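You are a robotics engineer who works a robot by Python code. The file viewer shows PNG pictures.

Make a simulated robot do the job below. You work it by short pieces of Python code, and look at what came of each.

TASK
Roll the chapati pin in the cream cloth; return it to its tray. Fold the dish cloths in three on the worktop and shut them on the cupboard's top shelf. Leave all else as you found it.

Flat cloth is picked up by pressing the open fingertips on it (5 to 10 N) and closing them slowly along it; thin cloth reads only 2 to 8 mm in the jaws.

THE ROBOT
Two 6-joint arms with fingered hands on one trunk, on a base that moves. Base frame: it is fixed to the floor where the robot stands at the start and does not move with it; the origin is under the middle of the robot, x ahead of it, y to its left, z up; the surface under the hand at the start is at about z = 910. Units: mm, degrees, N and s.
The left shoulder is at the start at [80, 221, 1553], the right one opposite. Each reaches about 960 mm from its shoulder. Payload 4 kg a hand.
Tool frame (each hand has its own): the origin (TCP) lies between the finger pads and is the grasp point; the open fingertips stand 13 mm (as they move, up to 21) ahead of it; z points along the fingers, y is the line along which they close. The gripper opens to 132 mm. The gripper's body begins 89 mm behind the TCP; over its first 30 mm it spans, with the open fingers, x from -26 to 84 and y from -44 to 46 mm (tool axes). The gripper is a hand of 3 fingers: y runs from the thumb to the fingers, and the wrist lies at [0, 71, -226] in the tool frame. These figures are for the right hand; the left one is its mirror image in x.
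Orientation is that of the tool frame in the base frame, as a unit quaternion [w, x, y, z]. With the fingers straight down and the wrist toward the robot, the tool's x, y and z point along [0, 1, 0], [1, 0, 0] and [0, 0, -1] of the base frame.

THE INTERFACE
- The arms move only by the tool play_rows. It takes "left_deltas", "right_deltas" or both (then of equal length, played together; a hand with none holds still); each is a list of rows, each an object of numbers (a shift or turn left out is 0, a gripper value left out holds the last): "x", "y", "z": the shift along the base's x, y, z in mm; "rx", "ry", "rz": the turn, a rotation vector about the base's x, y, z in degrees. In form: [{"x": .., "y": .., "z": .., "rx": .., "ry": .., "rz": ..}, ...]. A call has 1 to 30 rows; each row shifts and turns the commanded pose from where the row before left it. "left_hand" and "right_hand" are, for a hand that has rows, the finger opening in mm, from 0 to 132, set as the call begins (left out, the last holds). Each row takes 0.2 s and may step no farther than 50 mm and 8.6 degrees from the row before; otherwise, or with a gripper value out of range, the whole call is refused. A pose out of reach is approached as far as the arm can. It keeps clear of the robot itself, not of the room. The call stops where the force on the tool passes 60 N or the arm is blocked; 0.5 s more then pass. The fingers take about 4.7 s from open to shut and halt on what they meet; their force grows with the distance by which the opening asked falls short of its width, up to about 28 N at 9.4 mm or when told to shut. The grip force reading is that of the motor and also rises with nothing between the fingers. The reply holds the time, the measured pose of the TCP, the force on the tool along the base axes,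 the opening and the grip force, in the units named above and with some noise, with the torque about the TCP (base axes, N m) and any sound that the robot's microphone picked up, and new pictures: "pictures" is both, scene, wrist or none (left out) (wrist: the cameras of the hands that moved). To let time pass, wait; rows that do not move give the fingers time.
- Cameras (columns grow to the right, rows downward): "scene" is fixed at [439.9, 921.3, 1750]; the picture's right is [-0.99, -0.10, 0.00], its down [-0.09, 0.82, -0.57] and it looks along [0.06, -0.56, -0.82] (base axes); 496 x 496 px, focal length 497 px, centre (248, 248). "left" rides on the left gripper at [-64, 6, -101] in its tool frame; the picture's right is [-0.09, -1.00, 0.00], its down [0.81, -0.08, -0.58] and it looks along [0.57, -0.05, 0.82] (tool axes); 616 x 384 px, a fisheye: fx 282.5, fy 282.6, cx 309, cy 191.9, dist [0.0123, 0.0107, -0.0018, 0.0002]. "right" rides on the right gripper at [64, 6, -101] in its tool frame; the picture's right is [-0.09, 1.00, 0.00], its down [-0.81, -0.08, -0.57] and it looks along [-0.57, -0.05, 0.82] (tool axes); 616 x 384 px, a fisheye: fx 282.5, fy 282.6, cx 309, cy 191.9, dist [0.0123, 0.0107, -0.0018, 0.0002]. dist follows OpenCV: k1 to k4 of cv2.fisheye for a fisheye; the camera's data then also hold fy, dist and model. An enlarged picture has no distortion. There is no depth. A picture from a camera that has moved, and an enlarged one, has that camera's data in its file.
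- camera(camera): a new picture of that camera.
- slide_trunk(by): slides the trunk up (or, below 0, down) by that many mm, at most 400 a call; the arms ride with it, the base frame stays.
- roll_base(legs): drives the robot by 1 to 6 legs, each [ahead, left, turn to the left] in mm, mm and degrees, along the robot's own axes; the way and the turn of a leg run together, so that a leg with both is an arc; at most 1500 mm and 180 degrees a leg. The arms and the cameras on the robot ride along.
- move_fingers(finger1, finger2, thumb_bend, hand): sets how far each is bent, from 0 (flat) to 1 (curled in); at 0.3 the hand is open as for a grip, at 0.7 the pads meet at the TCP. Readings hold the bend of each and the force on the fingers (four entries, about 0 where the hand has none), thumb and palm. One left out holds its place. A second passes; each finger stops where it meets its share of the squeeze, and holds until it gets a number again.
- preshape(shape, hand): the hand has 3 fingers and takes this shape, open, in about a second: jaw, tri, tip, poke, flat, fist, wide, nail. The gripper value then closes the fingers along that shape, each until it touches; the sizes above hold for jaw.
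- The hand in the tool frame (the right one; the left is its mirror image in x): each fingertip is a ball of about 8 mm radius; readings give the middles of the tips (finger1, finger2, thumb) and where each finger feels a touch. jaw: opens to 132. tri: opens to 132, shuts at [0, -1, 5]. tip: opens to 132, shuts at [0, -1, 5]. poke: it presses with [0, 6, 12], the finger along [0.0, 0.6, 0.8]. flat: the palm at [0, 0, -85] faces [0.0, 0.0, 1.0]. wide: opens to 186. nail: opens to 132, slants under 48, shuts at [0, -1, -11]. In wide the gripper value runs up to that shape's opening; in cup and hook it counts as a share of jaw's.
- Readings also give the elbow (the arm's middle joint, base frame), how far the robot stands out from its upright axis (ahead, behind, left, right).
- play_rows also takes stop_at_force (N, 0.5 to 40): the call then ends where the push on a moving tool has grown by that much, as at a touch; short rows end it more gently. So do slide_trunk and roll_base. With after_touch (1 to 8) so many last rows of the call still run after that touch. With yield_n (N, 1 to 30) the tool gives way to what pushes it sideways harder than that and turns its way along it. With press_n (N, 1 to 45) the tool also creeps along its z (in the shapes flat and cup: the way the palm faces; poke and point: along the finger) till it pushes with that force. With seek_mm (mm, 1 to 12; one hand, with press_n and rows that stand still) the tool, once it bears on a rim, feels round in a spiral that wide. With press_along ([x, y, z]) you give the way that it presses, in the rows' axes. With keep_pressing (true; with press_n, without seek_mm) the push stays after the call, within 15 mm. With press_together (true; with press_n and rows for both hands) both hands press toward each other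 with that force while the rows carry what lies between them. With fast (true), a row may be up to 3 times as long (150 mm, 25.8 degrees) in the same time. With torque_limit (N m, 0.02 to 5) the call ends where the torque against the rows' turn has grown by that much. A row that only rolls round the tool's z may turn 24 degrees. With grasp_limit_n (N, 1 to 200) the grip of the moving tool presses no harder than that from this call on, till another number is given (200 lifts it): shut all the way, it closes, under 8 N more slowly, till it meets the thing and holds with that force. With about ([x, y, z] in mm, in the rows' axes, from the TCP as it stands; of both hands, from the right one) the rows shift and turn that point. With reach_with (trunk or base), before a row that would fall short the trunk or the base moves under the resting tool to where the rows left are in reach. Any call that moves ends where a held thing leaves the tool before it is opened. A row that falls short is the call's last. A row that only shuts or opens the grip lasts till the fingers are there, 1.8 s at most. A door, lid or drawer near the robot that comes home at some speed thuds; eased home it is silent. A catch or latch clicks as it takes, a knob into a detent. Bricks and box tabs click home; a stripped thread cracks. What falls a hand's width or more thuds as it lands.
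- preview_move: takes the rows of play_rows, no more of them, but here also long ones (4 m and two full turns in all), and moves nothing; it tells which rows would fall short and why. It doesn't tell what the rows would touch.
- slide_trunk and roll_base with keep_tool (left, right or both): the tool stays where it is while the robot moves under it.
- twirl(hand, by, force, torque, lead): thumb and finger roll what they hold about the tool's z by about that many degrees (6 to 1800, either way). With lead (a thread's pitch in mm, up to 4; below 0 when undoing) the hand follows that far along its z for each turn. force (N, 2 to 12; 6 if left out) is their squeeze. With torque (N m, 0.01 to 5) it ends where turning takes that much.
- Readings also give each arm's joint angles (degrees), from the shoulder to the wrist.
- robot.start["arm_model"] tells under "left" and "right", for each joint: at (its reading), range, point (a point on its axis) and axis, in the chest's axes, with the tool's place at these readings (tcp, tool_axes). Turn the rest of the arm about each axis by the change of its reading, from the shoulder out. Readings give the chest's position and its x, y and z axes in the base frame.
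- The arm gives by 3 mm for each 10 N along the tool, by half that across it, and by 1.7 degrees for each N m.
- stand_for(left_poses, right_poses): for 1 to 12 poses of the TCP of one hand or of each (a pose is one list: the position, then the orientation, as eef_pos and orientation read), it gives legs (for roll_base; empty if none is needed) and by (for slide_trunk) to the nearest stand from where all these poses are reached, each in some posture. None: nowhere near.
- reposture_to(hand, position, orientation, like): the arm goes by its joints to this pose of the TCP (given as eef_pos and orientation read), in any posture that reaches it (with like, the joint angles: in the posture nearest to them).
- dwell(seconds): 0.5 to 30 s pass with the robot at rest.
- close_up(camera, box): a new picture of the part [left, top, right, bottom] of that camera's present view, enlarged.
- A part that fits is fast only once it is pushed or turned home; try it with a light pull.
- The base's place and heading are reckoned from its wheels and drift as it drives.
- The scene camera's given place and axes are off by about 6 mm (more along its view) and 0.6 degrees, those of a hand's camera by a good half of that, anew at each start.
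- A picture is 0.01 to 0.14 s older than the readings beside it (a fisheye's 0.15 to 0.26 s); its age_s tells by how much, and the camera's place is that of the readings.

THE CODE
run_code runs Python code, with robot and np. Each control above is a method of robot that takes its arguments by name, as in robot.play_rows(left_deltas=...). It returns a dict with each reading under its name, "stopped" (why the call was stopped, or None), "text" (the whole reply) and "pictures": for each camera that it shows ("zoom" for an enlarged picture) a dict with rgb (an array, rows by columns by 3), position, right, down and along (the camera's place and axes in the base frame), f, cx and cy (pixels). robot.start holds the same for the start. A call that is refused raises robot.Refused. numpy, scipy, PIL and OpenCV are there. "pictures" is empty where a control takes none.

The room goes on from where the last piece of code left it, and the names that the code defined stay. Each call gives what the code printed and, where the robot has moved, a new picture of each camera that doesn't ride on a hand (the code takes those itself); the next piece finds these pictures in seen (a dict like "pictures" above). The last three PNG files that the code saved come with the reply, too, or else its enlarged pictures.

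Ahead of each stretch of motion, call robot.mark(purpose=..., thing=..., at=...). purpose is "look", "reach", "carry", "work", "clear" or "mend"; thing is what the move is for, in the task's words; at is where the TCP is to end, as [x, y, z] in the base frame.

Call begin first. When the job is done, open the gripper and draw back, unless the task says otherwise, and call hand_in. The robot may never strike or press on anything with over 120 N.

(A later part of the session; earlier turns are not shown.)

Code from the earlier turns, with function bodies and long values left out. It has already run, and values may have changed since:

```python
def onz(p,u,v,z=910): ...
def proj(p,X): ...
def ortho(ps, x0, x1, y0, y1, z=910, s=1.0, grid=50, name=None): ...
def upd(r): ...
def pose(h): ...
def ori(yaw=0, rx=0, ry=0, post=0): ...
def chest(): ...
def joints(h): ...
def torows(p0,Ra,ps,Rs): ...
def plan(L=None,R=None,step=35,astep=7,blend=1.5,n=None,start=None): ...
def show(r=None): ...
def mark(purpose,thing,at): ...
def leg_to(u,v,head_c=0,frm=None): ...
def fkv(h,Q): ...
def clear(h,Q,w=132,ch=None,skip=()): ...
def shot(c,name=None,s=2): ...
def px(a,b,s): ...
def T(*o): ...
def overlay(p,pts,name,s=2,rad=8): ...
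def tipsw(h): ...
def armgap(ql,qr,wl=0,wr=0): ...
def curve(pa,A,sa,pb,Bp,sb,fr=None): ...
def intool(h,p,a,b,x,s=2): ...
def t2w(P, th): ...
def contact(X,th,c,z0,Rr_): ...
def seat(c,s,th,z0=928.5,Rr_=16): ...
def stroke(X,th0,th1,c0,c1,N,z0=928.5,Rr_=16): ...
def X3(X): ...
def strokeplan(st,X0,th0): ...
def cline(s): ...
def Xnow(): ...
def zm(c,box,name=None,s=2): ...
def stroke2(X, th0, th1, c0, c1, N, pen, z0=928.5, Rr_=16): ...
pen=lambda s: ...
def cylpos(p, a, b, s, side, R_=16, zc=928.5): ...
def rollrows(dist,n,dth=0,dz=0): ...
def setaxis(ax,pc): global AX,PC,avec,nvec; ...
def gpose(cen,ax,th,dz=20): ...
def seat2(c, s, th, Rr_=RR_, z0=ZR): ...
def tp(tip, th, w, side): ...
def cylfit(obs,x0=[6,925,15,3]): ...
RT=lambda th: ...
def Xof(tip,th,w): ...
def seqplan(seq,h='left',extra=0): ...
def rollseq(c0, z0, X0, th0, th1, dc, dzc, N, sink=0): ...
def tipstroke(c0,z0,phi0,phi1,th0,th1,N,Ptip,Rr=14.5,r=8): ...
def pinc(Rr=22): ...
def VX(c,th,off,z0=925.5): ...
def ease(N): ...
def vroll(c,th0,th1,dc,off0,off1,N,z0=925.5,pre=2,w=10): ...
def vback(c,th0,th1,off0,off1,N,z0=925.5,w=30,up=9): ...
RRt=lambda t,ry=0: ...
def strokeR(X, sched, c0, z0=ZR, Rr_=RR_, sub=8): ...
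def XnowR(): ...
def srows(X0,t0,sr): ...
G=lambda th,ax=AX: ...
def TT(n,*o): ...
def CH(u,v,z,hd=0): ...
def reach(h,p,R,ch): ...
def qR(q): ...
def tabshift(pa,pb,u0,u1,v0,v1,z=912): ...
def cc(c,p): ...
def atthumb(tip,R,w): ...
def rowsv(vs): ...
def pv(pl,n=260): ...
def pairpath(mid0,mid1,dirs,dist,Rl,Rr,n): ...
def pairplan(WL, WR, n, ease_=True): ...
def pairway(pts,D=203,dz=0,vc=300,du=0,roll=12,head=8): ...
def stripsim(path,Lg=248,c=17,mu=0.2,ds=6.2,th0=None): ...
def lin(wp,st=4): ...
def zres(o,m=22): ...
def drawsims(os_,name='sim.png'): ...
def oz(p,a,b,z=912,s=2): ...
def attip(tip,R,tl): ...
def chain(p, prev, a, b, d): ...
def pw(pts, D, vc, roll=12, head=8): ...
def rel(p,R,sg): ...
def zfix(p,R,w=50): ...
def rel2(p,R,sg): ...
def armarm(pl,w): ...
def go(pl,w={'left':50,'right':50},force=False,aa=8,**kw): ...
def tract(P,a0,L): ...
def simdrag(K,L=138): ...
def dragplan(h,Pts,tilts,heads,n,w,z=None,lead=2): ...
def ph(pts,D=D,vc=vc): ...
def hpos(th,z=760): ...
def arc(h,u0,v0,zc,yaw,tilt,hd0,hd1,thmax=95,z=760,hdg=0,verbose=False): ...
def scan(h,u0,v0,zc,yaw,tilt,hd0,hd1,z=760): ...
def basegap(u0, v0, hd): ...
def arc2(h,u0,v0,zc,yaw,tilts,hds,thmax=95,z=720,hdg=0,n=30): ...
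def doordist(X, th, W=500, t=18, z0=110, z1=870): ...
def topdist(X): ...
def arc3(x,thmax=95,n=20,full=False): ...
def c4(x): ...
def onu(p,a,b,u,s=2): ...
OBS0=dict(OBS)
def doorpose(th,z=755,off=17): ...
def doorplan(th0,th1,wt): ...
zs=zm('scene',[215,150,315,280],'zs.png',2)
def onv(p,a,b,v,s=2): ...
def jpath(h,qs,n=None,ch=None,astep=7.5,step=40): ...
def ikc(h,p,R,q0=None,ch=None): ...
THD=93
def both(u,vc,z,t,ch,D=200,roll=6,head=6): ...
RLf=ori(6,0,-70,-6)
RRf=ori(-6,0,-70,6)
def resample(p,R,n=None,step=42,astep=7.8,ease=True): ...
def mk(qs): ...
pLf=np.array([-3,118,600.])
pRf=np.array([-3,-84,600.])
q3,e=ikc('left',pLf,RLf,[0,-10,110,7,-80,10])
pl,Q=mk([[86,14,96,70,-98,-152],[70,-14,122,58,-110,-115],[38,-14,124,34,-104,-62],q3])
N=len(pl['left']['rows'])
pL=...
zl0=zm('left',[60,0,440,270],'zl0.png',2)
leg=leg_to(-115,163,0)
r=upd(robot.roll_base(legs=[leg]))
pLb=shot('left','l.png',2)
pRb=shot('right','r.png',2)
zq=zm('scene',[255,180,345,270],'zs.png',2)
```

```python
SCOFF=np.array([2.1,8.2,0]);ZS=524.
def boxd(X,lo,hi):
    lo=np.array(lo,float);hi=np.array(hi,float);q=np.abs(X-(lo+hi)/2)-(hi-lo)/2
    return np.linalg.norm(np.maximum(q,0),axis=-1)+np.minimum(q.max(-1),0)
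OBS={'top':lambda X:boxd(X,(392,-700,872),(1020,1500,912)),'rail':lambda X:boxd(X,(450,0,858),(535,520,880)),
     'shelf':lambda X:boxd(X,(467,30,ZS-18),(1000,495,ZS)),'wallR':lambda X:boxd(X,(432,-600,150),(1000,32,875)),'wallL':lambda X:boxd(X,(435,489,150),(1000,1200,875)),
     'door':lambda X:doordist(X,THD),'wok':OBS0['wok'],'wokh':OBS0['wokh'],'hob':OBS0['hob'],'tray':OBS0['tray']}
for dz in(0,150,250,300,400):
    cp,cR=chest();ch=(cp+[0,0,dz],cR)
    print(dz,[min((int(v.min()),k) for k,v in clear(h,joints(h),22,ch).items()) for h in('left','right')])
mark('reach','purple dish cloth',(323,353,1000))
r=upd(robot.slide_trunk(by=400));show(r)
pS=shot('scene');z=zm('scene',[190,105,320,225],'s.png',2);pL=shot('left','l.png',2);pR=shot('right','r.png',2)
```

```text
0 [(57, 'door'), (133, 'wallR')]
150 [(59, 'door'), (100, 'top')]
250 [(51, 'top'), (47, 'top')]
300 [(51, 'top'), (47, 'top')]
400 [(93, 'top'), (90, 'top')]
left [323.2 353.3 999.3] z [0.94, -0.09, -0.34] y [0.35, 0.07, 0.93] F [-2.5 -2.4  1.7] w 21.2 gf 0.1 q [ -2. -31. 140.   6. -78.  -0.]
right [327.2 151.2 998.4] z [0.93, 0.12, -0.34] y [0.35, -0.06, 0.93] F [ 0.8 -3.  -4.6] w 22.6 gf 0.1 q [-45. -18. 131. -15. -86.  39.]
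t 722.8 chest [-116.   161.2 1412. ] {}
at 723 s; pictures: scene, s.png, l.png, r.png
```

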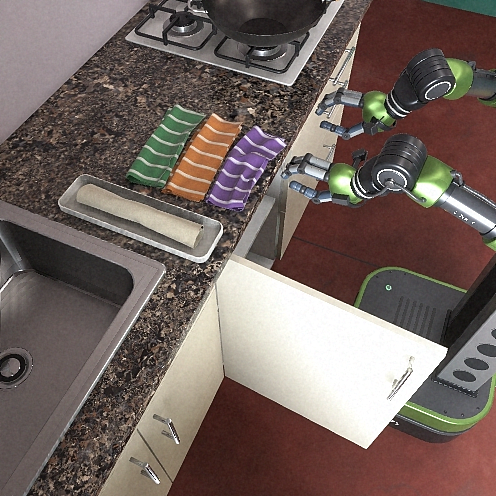

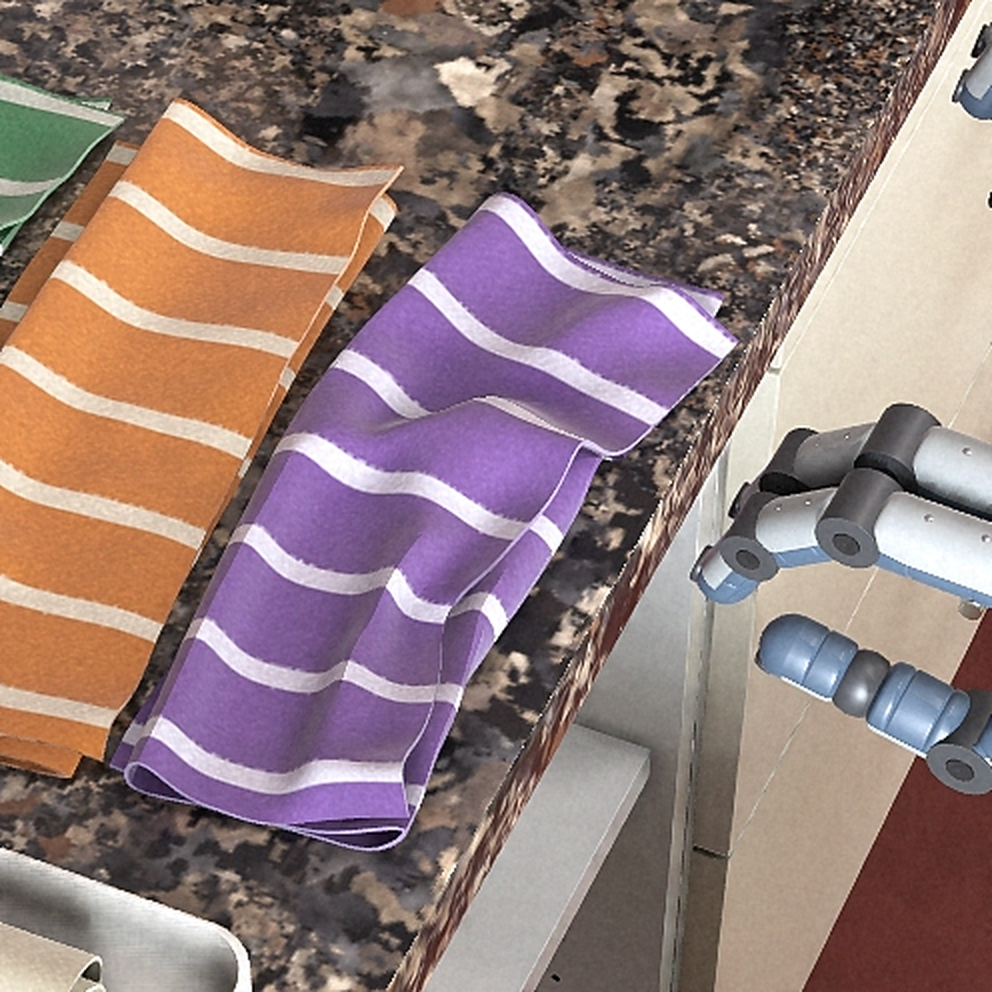

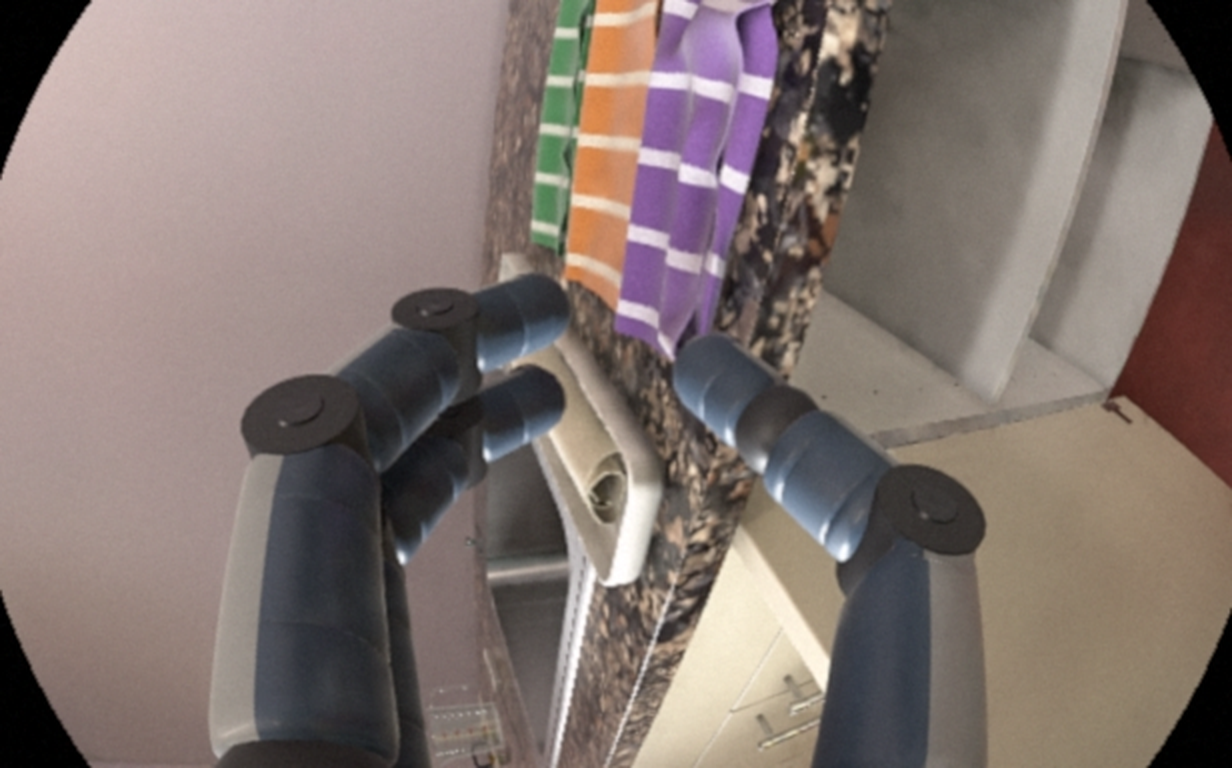

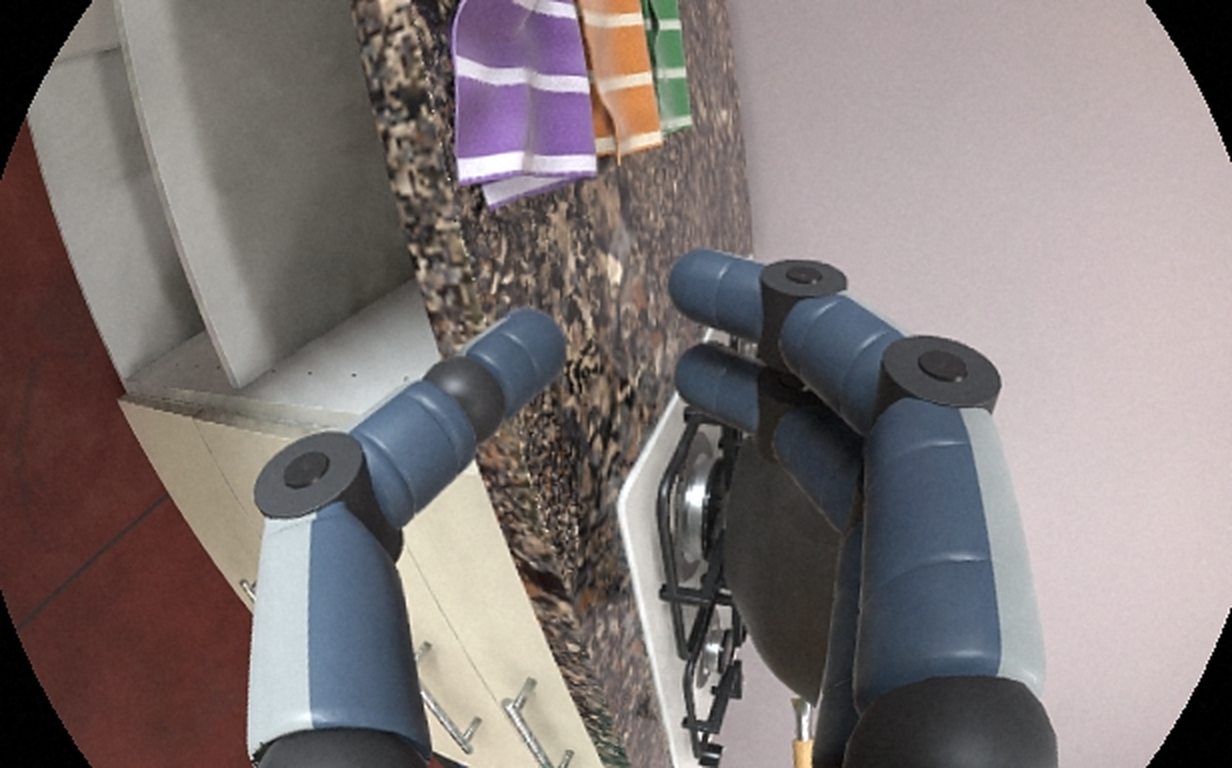

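```python
zl=zm('left',[255,0,445,190],'zl.png',2);zr=zm('right',[190,0,330,120],'zr.png',2)
ortho([z],370,640,130,450,z=920,s=3.2,grid=20,name='o.png')
```

```text
at 723 s; pictures: zl.png, zr.png, o.png
```

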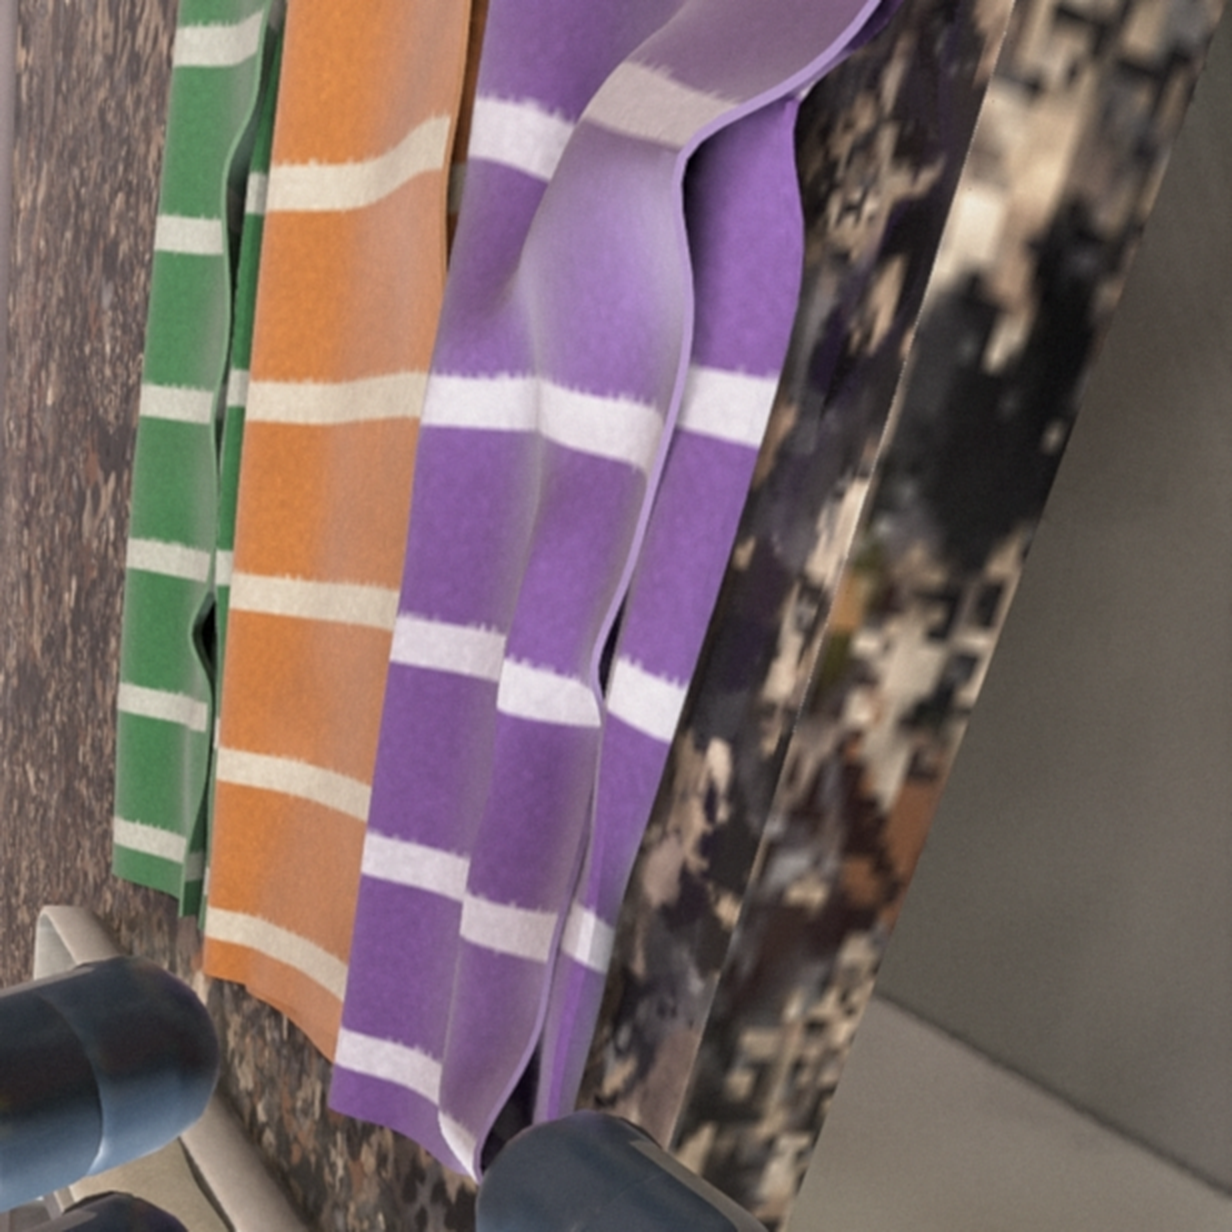

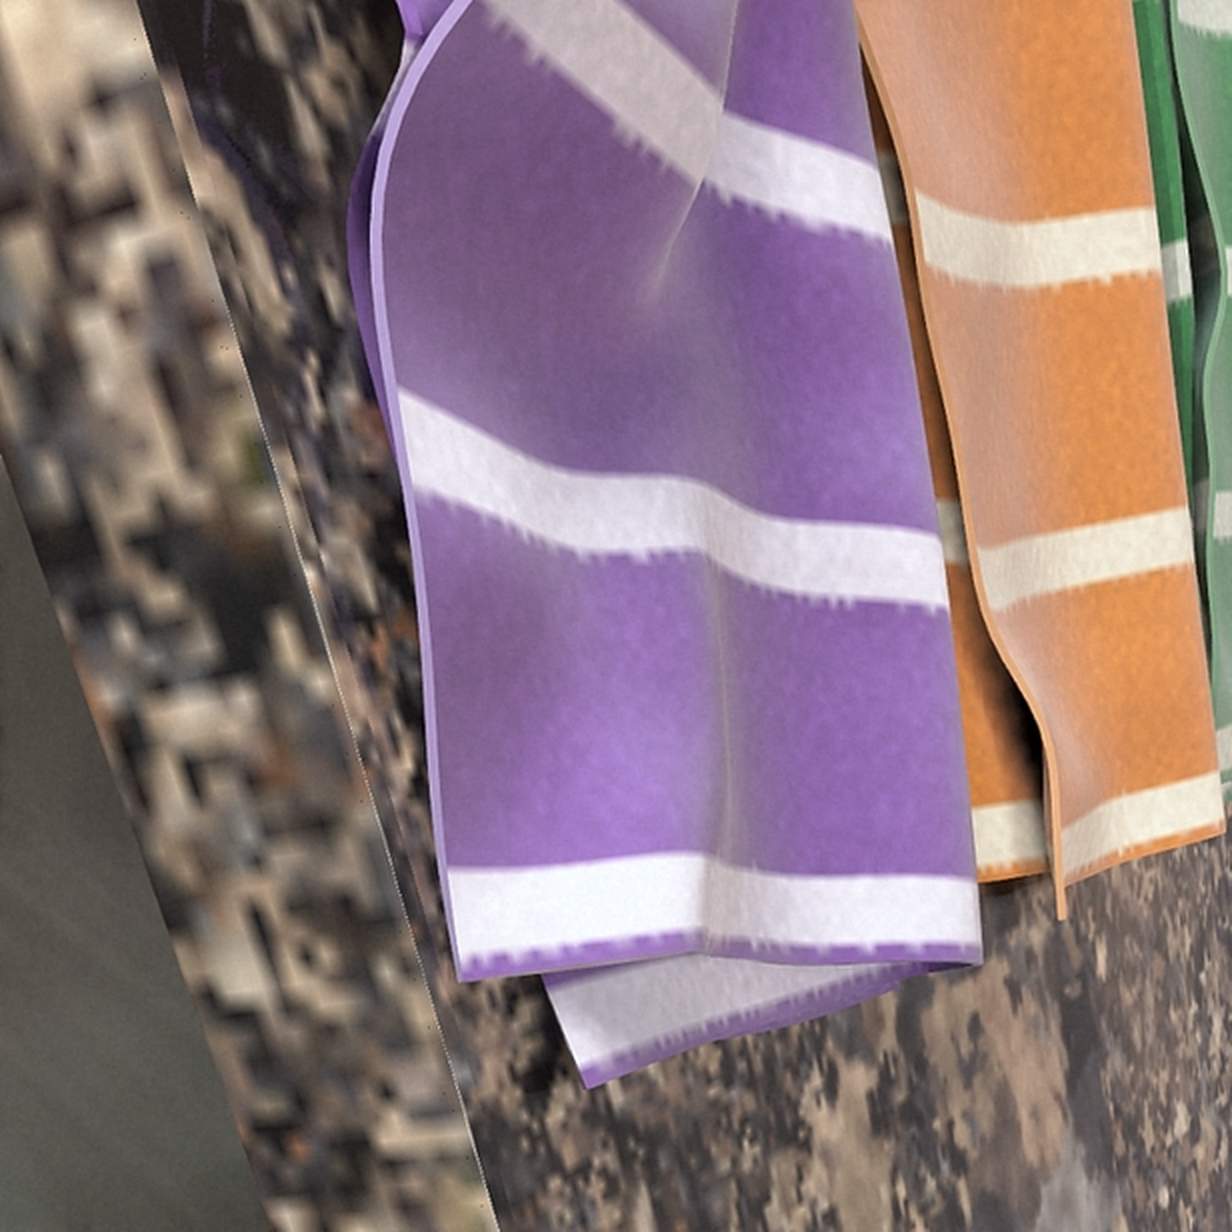

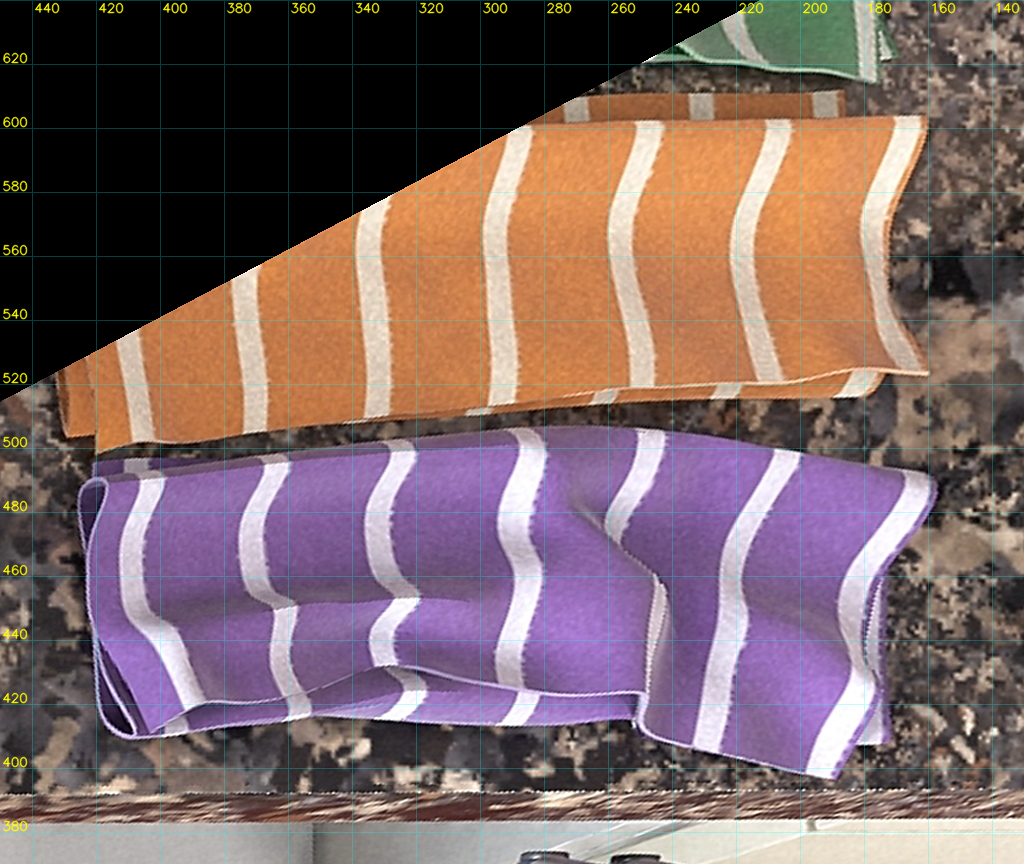

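```python
print('edge',oz(zl,1013,0,912),oz(zl,670,1150,912),oz(zr,133,0,912),oz(zr,497,1232,912))
TT('fold1 R end',(zr,588,1088,2),(z,722,295,2))
TT('hem R end',(zr,460,980,2),(z,738,341,2))
TT('wrinkle',(zl,682,152,2),(z,583,441,2))
print('near edge L',oz(zl,578,1110,917),oz(zl,610,970,917),oz(zl,675,735,917),oz(zl,758,445,917))
p0,R0_=pose('left')
for nm,(a,b) in dict(w0=(866,490),w22=(933,503),w50=(977,520),f0=(390,405),f22=(297,408)).items():
    P0=onz(pL,*px(a,b,2),0.);P1=onz(pL,*px(a,b,2),500.);A=R0_.T@(P0-p0);Bq=R0_.T@(P1-p0)
    print(nm,[np.round(A+(Bq-A)*(x_-A[0])/(Bq[0]-A[0]),1).tolist() for x_ in((-10,-12) if nm[0]=='w' else (-22,-24))])
```

```text
edge [391. 244. 912.] [389. 383. 912.] [391. 256. 912.] [392. 158. 912.]
fold1 R end [409.8 167.9 915.2] [0.4 0.4]
hem R end [398.9 181.2 911.4] [0.5 0.5]
wrinkle [419.2 259.2 931.4] [0.1 0.1]
near edge L [408. 385. 917.] [409. 362. 917.] [409. 326. 917.] [408. 288. 917.]
w0 [[-10.0, -38.9, -41.0], [-12.0, -37.4, -43.0]]
w22 [[-10.0, -50.8, -43.9], [-12.0, -48.8, -45.8]]
w50 [[-10.0, -58.2, -47.9], [-12.0, -56.0, -49.7]]
f0 [[-22.0, 31.9, -42.5], [-24.0, 30.7, -45.0]]
f22 [[-22.0, 45.0, -44.9], [-24.0, 43.3, -47.3]]
at 723 s; pictures: none, as the robot has not moved
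```

```python
def spheres(h,Q,w=132,ch=None):
    cp,cR=ch if ch is not None else chest()
    p,R,pts=fkv(h,np.atleast_2d(Q));p=p@cR.T+cp;R=cR@R;pts=pts@cR.T+cp
    sx=1 if h=='right' else -1;y=w/2+8;yt=38+min(w,22)*0.5+max(w-22,0)*0.27;yf=31+min(w,22)*0.55+max(w-22,0)*0.3
    loc=np.array([[12*sx,y,5,9],[-12*sx,y,5,9],[0,-y,4,9],[0,yf,-45,20],[0,-yt,-44,11.5],[0,0,-115,46],[64*sx,6,-105,22],[0,26,-172,48],[0,71,-226,72]])
    X=p[:,None]+np.einsum('nij,kj->nki',R,loc[:,:3]);r=list(loc[:,3])
    ex=[pts[:,4]*.67+pts[:,3]*.33,pts[:,4]*.33+pts[:,3]*.67,pts[:,3],pts[:,2],pts[:,2]*.67+pts[:,1]*.33,pts[:,2]*.33+pts[:,1]*.67]
    X=np.concatenate([X,np.stack(ex,1)],1);r+=[48,48,55,78,52,52]
    return X,np.array(r,float),p,R
def thumbsto(tL,tR,t,hover=38,n=10,head=6,roll=6):
    RL_=ori(roll,0,-t,-head);RR_=ori(-roll,0,-t,head)
    RLm=ori(roll,0,-t-9,-head);RRm=ori(-roll,0,-t-9,head)
    tL=np.array(tL,float);tR=np.array(tR,float)
    return plan(L=[(atthumb(tL+[-8,0,hover],RLm,22),RLm,38),(atthumb(tL,RL_,22),RL_,11)],R=[(atthumb(tR+[-8,0,hover],RRm,22),RRm,38),(atthumb(tR,RR_,22),RR_,11)],astep=6)
pl=thumbsto((448,391,925.5),(445,196,925.5),43)
mark('reach','purple dish cloth',pl['left']['ps'][-1])
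r=go(pl,w={'left':22,'right':22})
if r is not None:
    print(tipsw('left')[2],tipsw('right')[2])
    pS=shot('scene');z=zm('scene',[190,105,320,225],'s.png',2);pL=shot('left','l.png',2);pR=shot('right','r.png',2)
```

```text
left rows 9 maxerr 0.0 margin [102.  38.   9. 157.   2. 168.] qend [   4.    6.  109.    5. -113.   -4.] dq 9 minelbow z 1036 minwrist z 1146
right rows 9 maxerr 0.0 margin [ 64.  51.  18. 151.   7. 134.] qend [ -31.   14.   98.    2. -108.   30.] dq 8 minelbow z 1035 minwrist z 1145
left {'top': 5, 'rail': 37, 'shelf': 393, 'wallR': 320, 'wallL': 101, 'door': 105, 'wok': 341, 'wokh': 517, 'hob': 376, 'tray': 51}
right {'top': 5, 'rail': 37, 'shelf': 393, 'wallR': 159, 'wallL': 264, 'door': 265, 'wok': 184, 'wokh': 280, 'hob': 218, 'tray': 209}
arm-arm 40 (np.int64(8), np.int64(6), np.int64(6))
left [459.9 391.9 943. ] z [0.68, -0.07, -0.73] y [0.73, 0.02, 0.68] F [-2.7 -2.4  3.3] w 21.1 gf 0.0 q [   4.    5.  111.    5. -113.   -4.]
right [457.4 196.  942.7] z [0.68, 0.07, -0.73] y [0.73, -0.03, 0.68] F [ 0.2 -1.4 -3.2] w 22.6 gf 0.1 q [ -31.   14.  100.    2. -108.   30.]
t 725.9 chest [-113.8  161.9 1412.1] {}
[447.9 391.4 926.7] [445.2 197.1 926.1]
at 726 s; pictures: scene, s.png, l.png, r.png
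```

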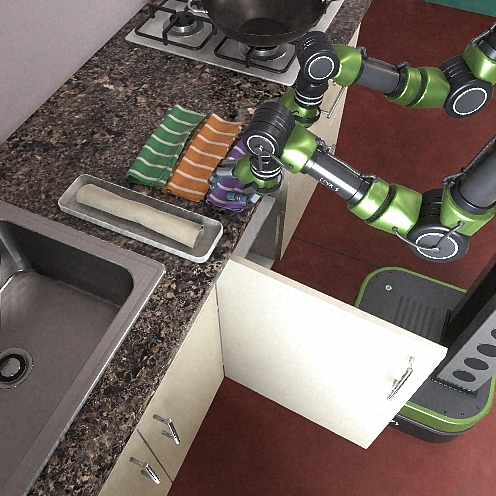

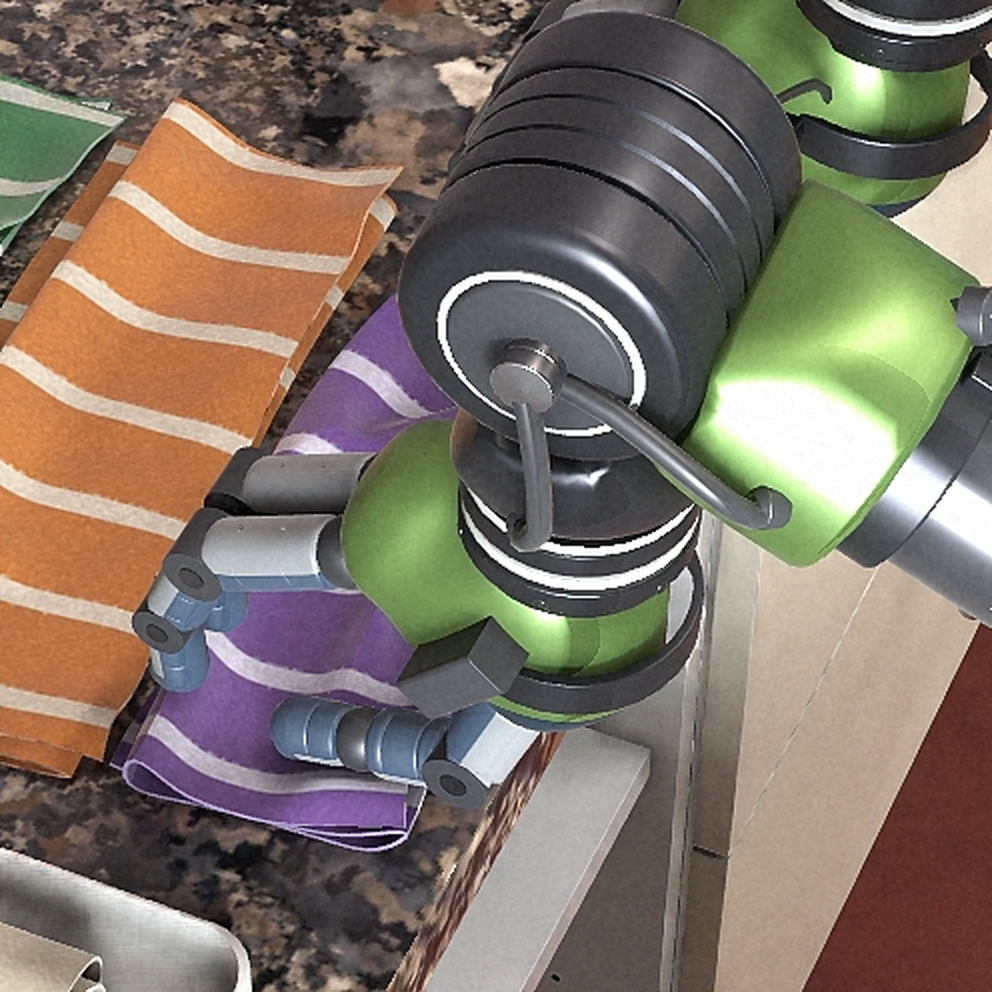

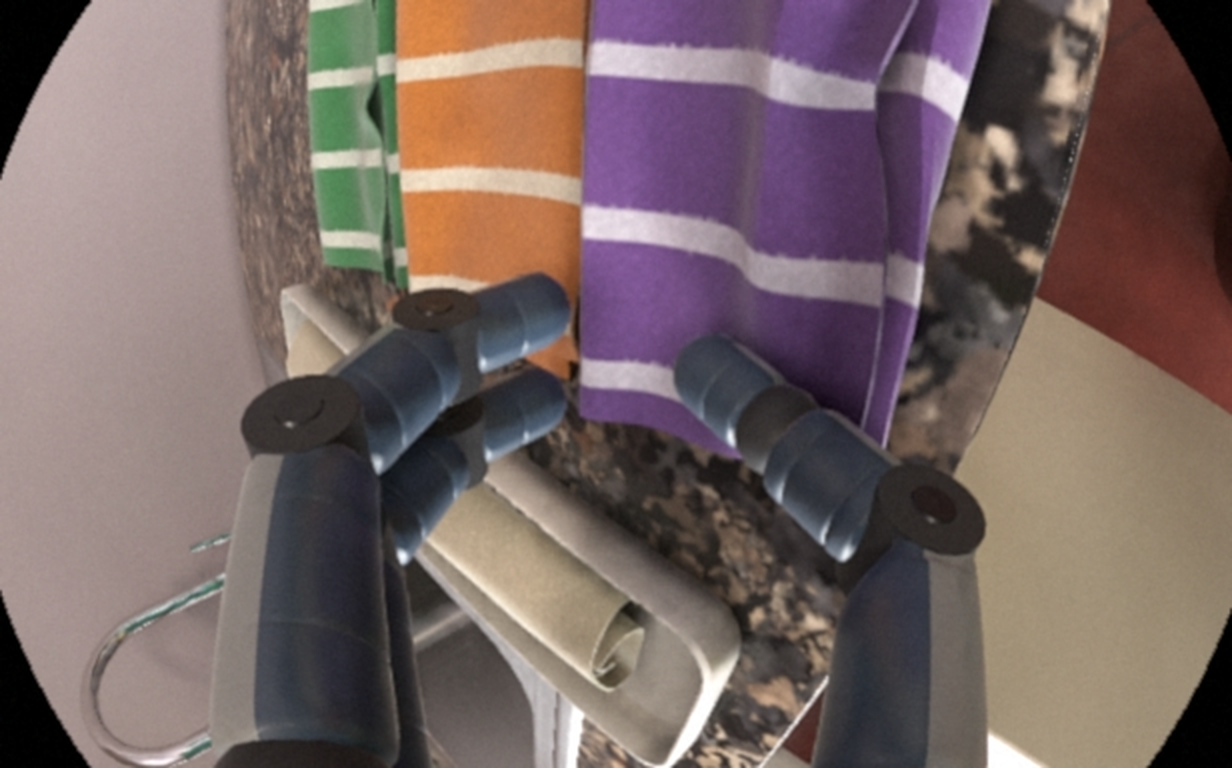

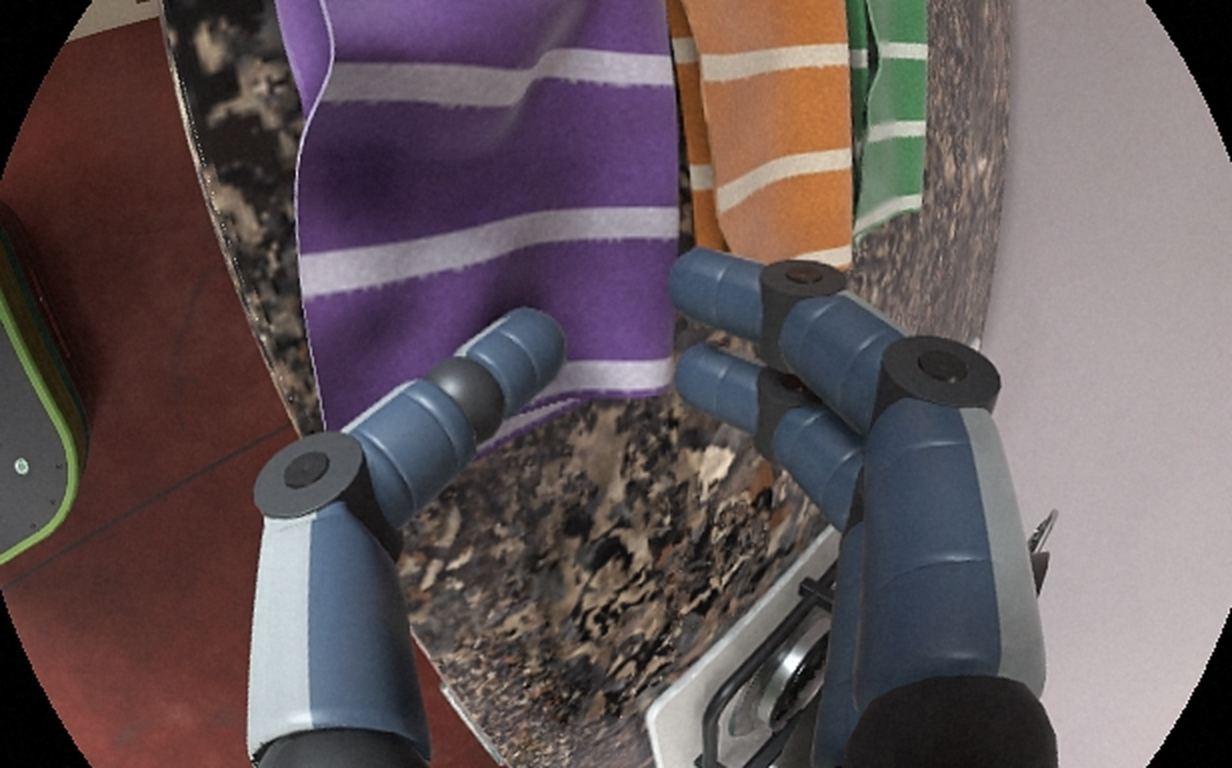

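```python
def slide2(eL,eR,t0,t1,n,head=6,roll=6,lead=2):
    wt=np.array([0]*lead+[.3,.7]+[1]*(n-4-lead)+[.7,.3]);f=np.cumsum(wt)/wt.sum();pl={}
    for h,e,sg in(('left',eL,1),('right',eR,-1)):
        p0,R0_=pose(h);t=p0+R0_@np.array([0,-20,3.9]);e=np.array([e[0],e[1],t[2]])
        Rs=np.array([ori(sg*roll,0,-(t0+(t1-t0)*x),-sg*head) for x in f])
        ps_=np.array([atthumb(t+(e-t)*x,R,22) for x,R in zip(f,Rs)])
        pl[h]=dict(ps=ps_,Rs=Rs,rows=torows(p0,R0_,ps_,Rs))
    return pl
pl=slide2((403,353),(400,153),43,48,10,lead=3)
mark('carry','purple dish cloth',pl['left']['ps'][-1])
r=go(pl,w={'left':22,'right':22},press_n=6,press_along=[0,0,-1])
if r is not None:
    print(tipsw('left')[2],tipsw('right')[2])
    pS=shot('scene');z=zm('scene',[200,95,330,215],'s.png',2);pL=shot('left','l.png',2);pR=shot('right','r.png',2)
```

```text
left rows 10 maxerr 0.2 margin [103.  61.  27. 159.   2. 168.] qend [  -2.   -5.  120.    5. -107.    1.] dq 2 minelbow z 1036 minwrist z 1147
right rows 10 maxerr 0.2 margin [ 76.  68.  35. 162.   7. 141.] qend [ -30.    2.  112.    0. -106.   29.] dq 3 minelbow z 1039 minwrist z 1147
left {'top': 6, 'rail': 38, 'shelf': 394, 'wallR': 297, 'wallL': 101, 'door': 106, 'wok': 332, 'wokh': 489, 'hob': 359, 'tray': 51}
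right {'top': 5, 'rail': 38, 'shelf': 394, 'wallR': 124, 'wallL': 263, 'door': 265, 'wok': 166, 'wokh': 280, 'hob': 187, 'tray': 209}
arm-arm 39 (np.int64(0), np.int64(6), np.int64(6))
left [413.4 354.  940. ] z [0.74, -0.07, -0.67] y [0.67, 0.04, 0.74] F [-2.4 -2.1  3.3] w 21.1 gf 0.0 q [  -2.   -5.  120.    5. -107.    2.]
right [412.2 153.6 936.5] z [0.74, 0.08, -0.67] y [0.67, -0.04, 0.74] F [ 3.1  0.9 10.7] w 21.9 gf 0.0 q [ -30.    2.  112.    0. -104.   29.]
t 728.6 chest [-115.6  162.1 1412.2] {}
[402.8 353.2 922.7] [403.6 154.8 920.7]
at 729 s; pictures: scene, s.png, l.png, r.png
```

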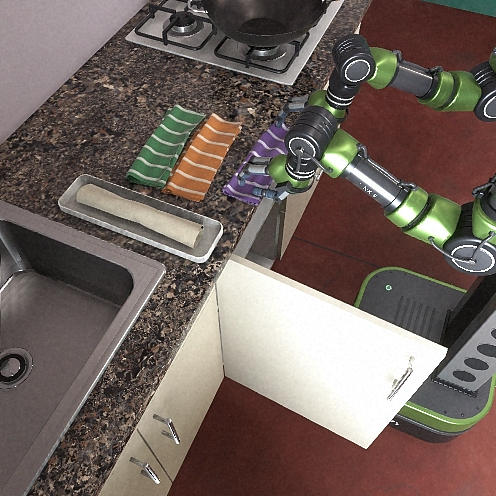

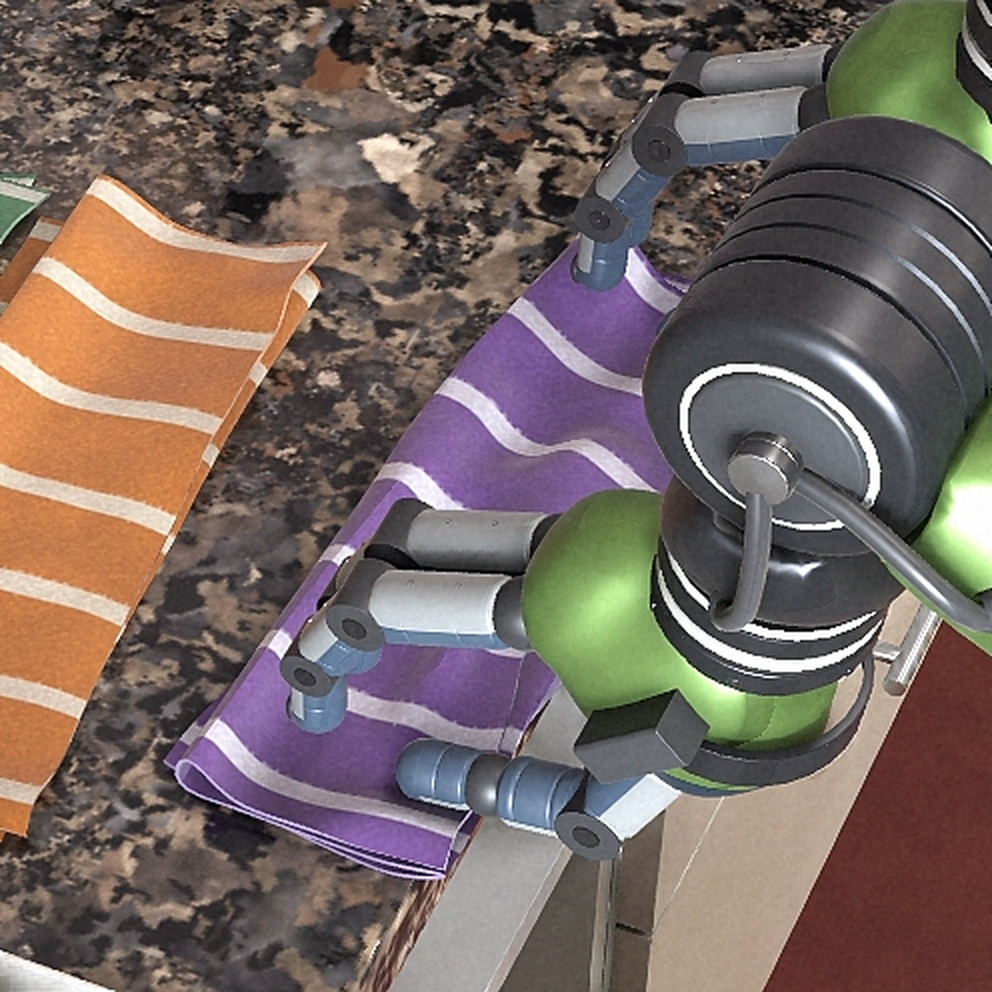

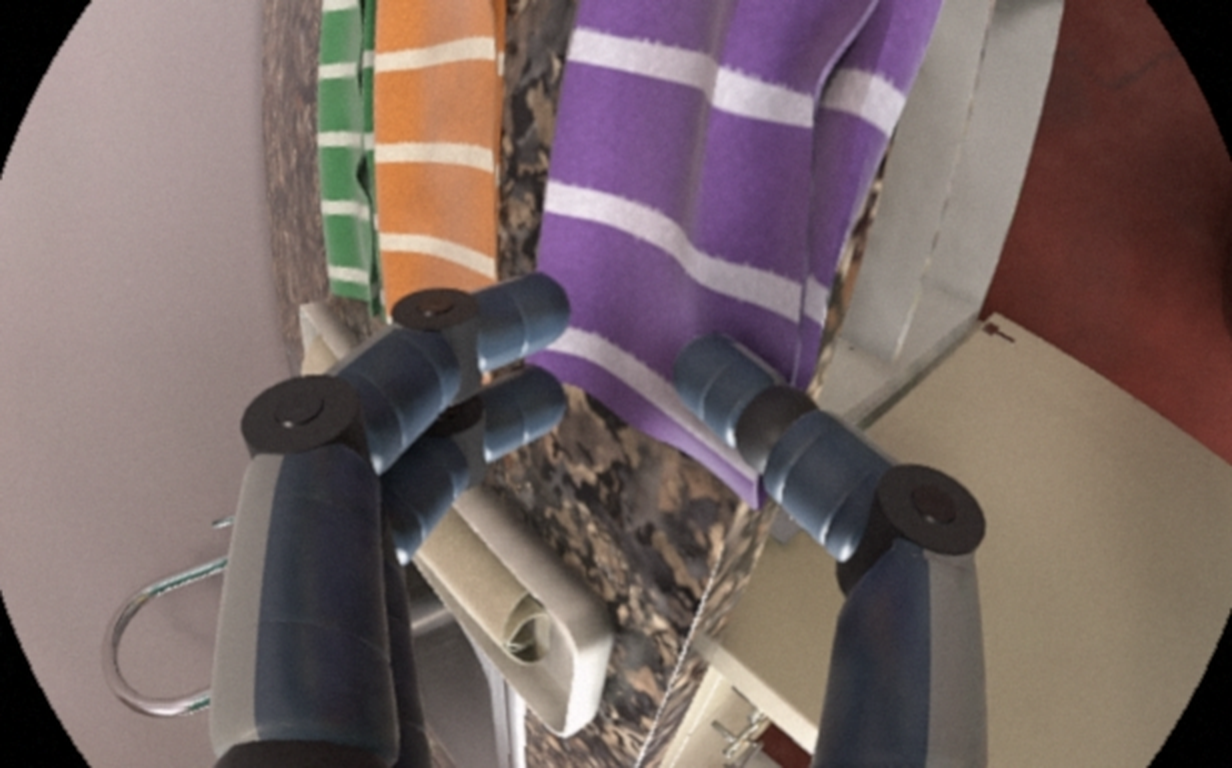

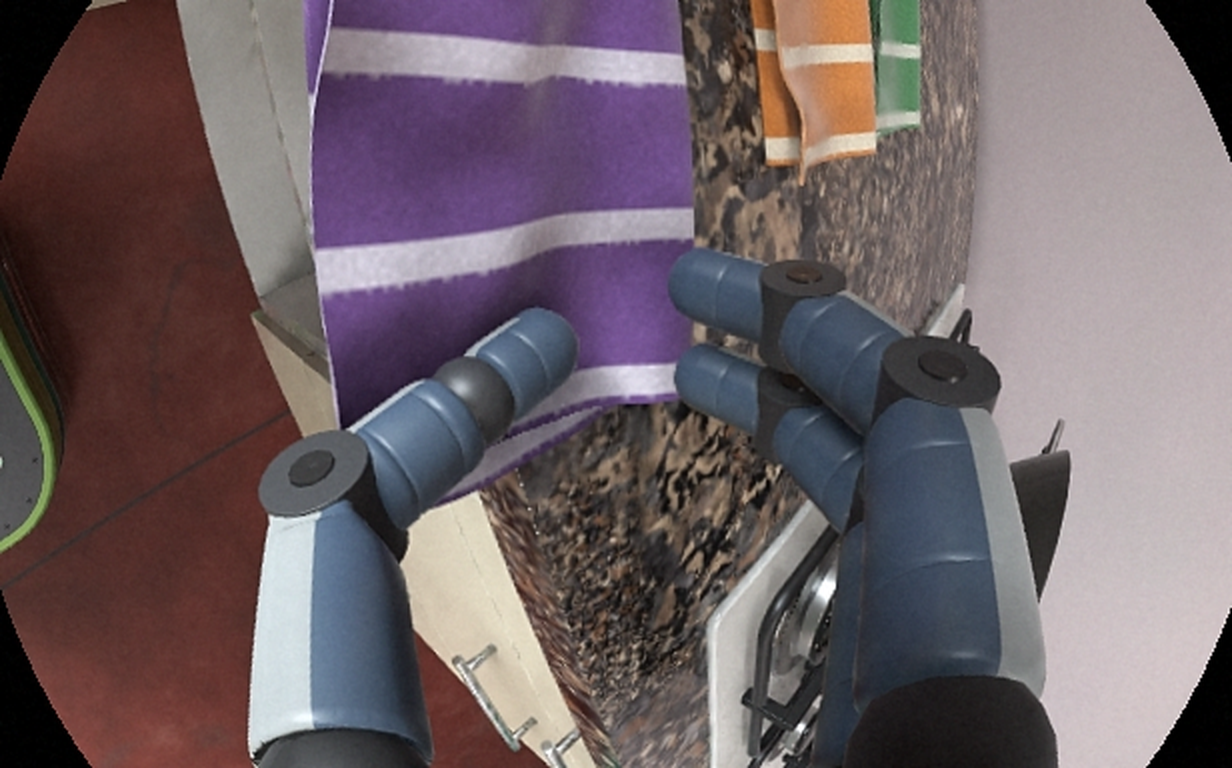

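```python
TT('L near corner',(z,447,876,2),(pL,757,505,2))
TT('L far',(z,180,765,2),(pL,528,358,2))
print(oz(pL,820,340,917),oz(pL,890,130,917),oz(pL,940,10,917))
print('R',oz(pR,340,425,915),oz(pR,315,250,915),oz(pR,305,20,917),oz(pR,443,503,914),'far',oz(pR,690,230,922),oz(pR,682,20,922))
ortho([z],350,560,110,420,z=918,s=3.2,grid=20,name='o.png')
```

```text
L near corner [384.4 381.5 916.2] [0.9 0.9]
L far [468.7 380.3 922.8] [0.3 0.3]
[382. 336. 917.] [379. 293. 917.] [375. 270. 917.]
R [357. 157. 915.] [364. 190. 915.] [371. 229. 917.] [371. 126. 914.] far [458. 165. 922.] [464. 222. 922.]
at 729 s; pictures: o.png
```

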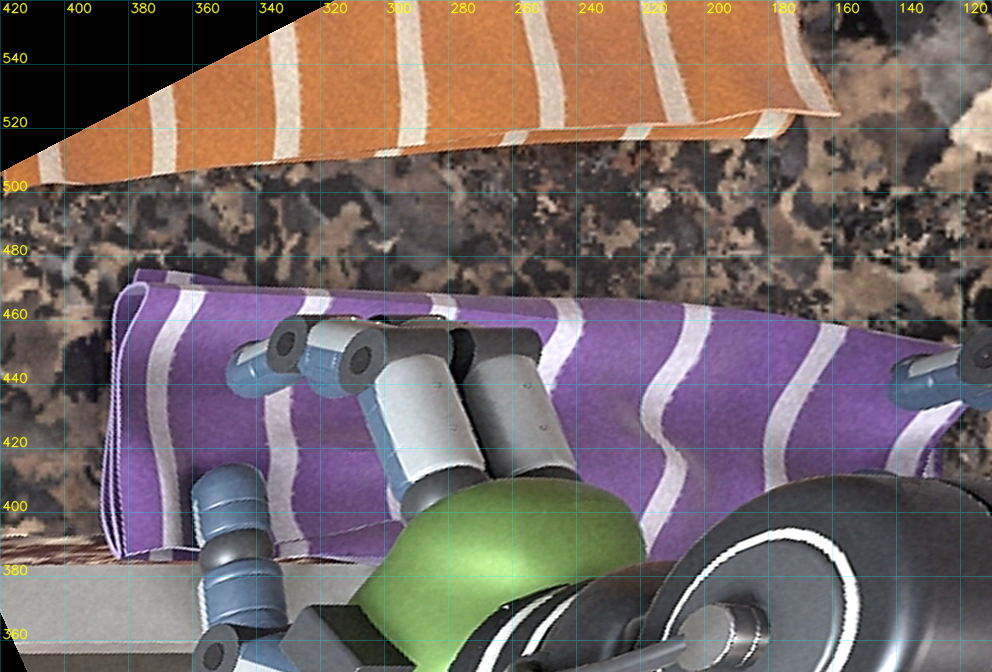

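```python
p0,R0_=pose('left')
ps_=p0+np.array([[2,1,5],[12,3,7],[21,4,4],[22,4,-1.5]]);Rs=np.array([R0_]*4)
pl={'left':dict(ps=ps_,Rs=Rs,rows=torows(p0,R0_,ps_,Rs))}
mark('mend','purple dish cloth',p0+[0,5,0])
r=go(pl,w={'left':22,'right':22})
if r is not None:
    p0,R0_=pose('left')
    ps_=p0+np.array([[0,0,0],[0,0,0],[-3,0,0],[-9,0.5,0],[-16,1,0],[-21,1,0],[-23,1,0]]);Rs=np.array([R0_]*len(ps_))
    pl={'left':dict(ps=ps_,Rs=Rs,rows=torows(p0,R0_,ps_,Rs))}
    r=go(pl,w={'left':22,'right':22},press_n=9,press_along=[0,0,-1])
    print(tipsw('left')[2],tipsw('right')[2])
    pS=shot('scene');z=zm('scene',[200,95,330,215],'s.png',2);pL=shot('left','l.png',2);pR=shot('right','r.png',2)
```

```text
left rows 4 maxerr 0.2 margin [106.  62.  28. 159.   7. 170.] qend [  -1.   -1.  115.    5. -106.    1.] dq 2 minelbow z 1036 minwrist z 1142
left {'top': 0, 'rail': 39, 'shelf': 390, 'wallR': 292, 'wallL': 130, 'door': 134, 'wok': 324, 'wokh': 488, 'hob': 353, 'tray': 83}
arm-arm 49 (np.int64(0), np.int64(6), np.int64(6))
left [434.3 358.4 938.8] z [0.74, -0.07, -0.67] y [0.67, 0.04, 0.74] F [-2.6 -2.   4.1] w 20.9 gf 0.1 q [  -1.   -2.  116.    5. -106.    1.]
right [412.4 153.1 937.9] z [0.74, 0.08, -0.67] y [0.67, -0.04, 0.74] F [ 3.7  0.5 12.9] w 22.6 gf 0.1 q [ -30.    2.  112.    0. -104.   28.]
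t 730.1 chest [-115.9  161.8 1412.2] {}
left rows 7 maxerr 0.1 margin [106.  61.  28. 159.   9. 171.] qend [  -1.   -5.  119.    5. -106.    1.] dq 1 minelbow z 1036 minwrist z 1142
left {'top': 1, 'rail': 40, 'shelf': 391, 'wallR': 292, 'wallL': 129, 'door': 133, 'wok': 325, 'wokh': 489, 'hob': 354, 'tray': 82}
arm-arm 53 (np.int64(6), np.int64(6), np.int64(6))
left [412.4 359.  936.2] z [0.74, -0.07, -0.67] y [0.67, 0.04, 0.74] F [-0.5 -2.1  9.5] w 21.1 gf 0.1 q [  -1.   -5.  119.    5. -106.    1.]
right [412.3 153.  938.7] z [0.74, 0.08, -0.67] y [0.67, -0.04, 0.74] F [ 3.2  0.5 15.1] w 21.8 gf 0.0 q [ -30.    2.  112.    0. -104.   28.]
t 732.1 chest [-116.4  161.5 1412.1] {}
[401.8 358.3 920.5] [401.8 154.  921.3]
at 732 s; pictures: scene, s.png, l.png, r.png
```

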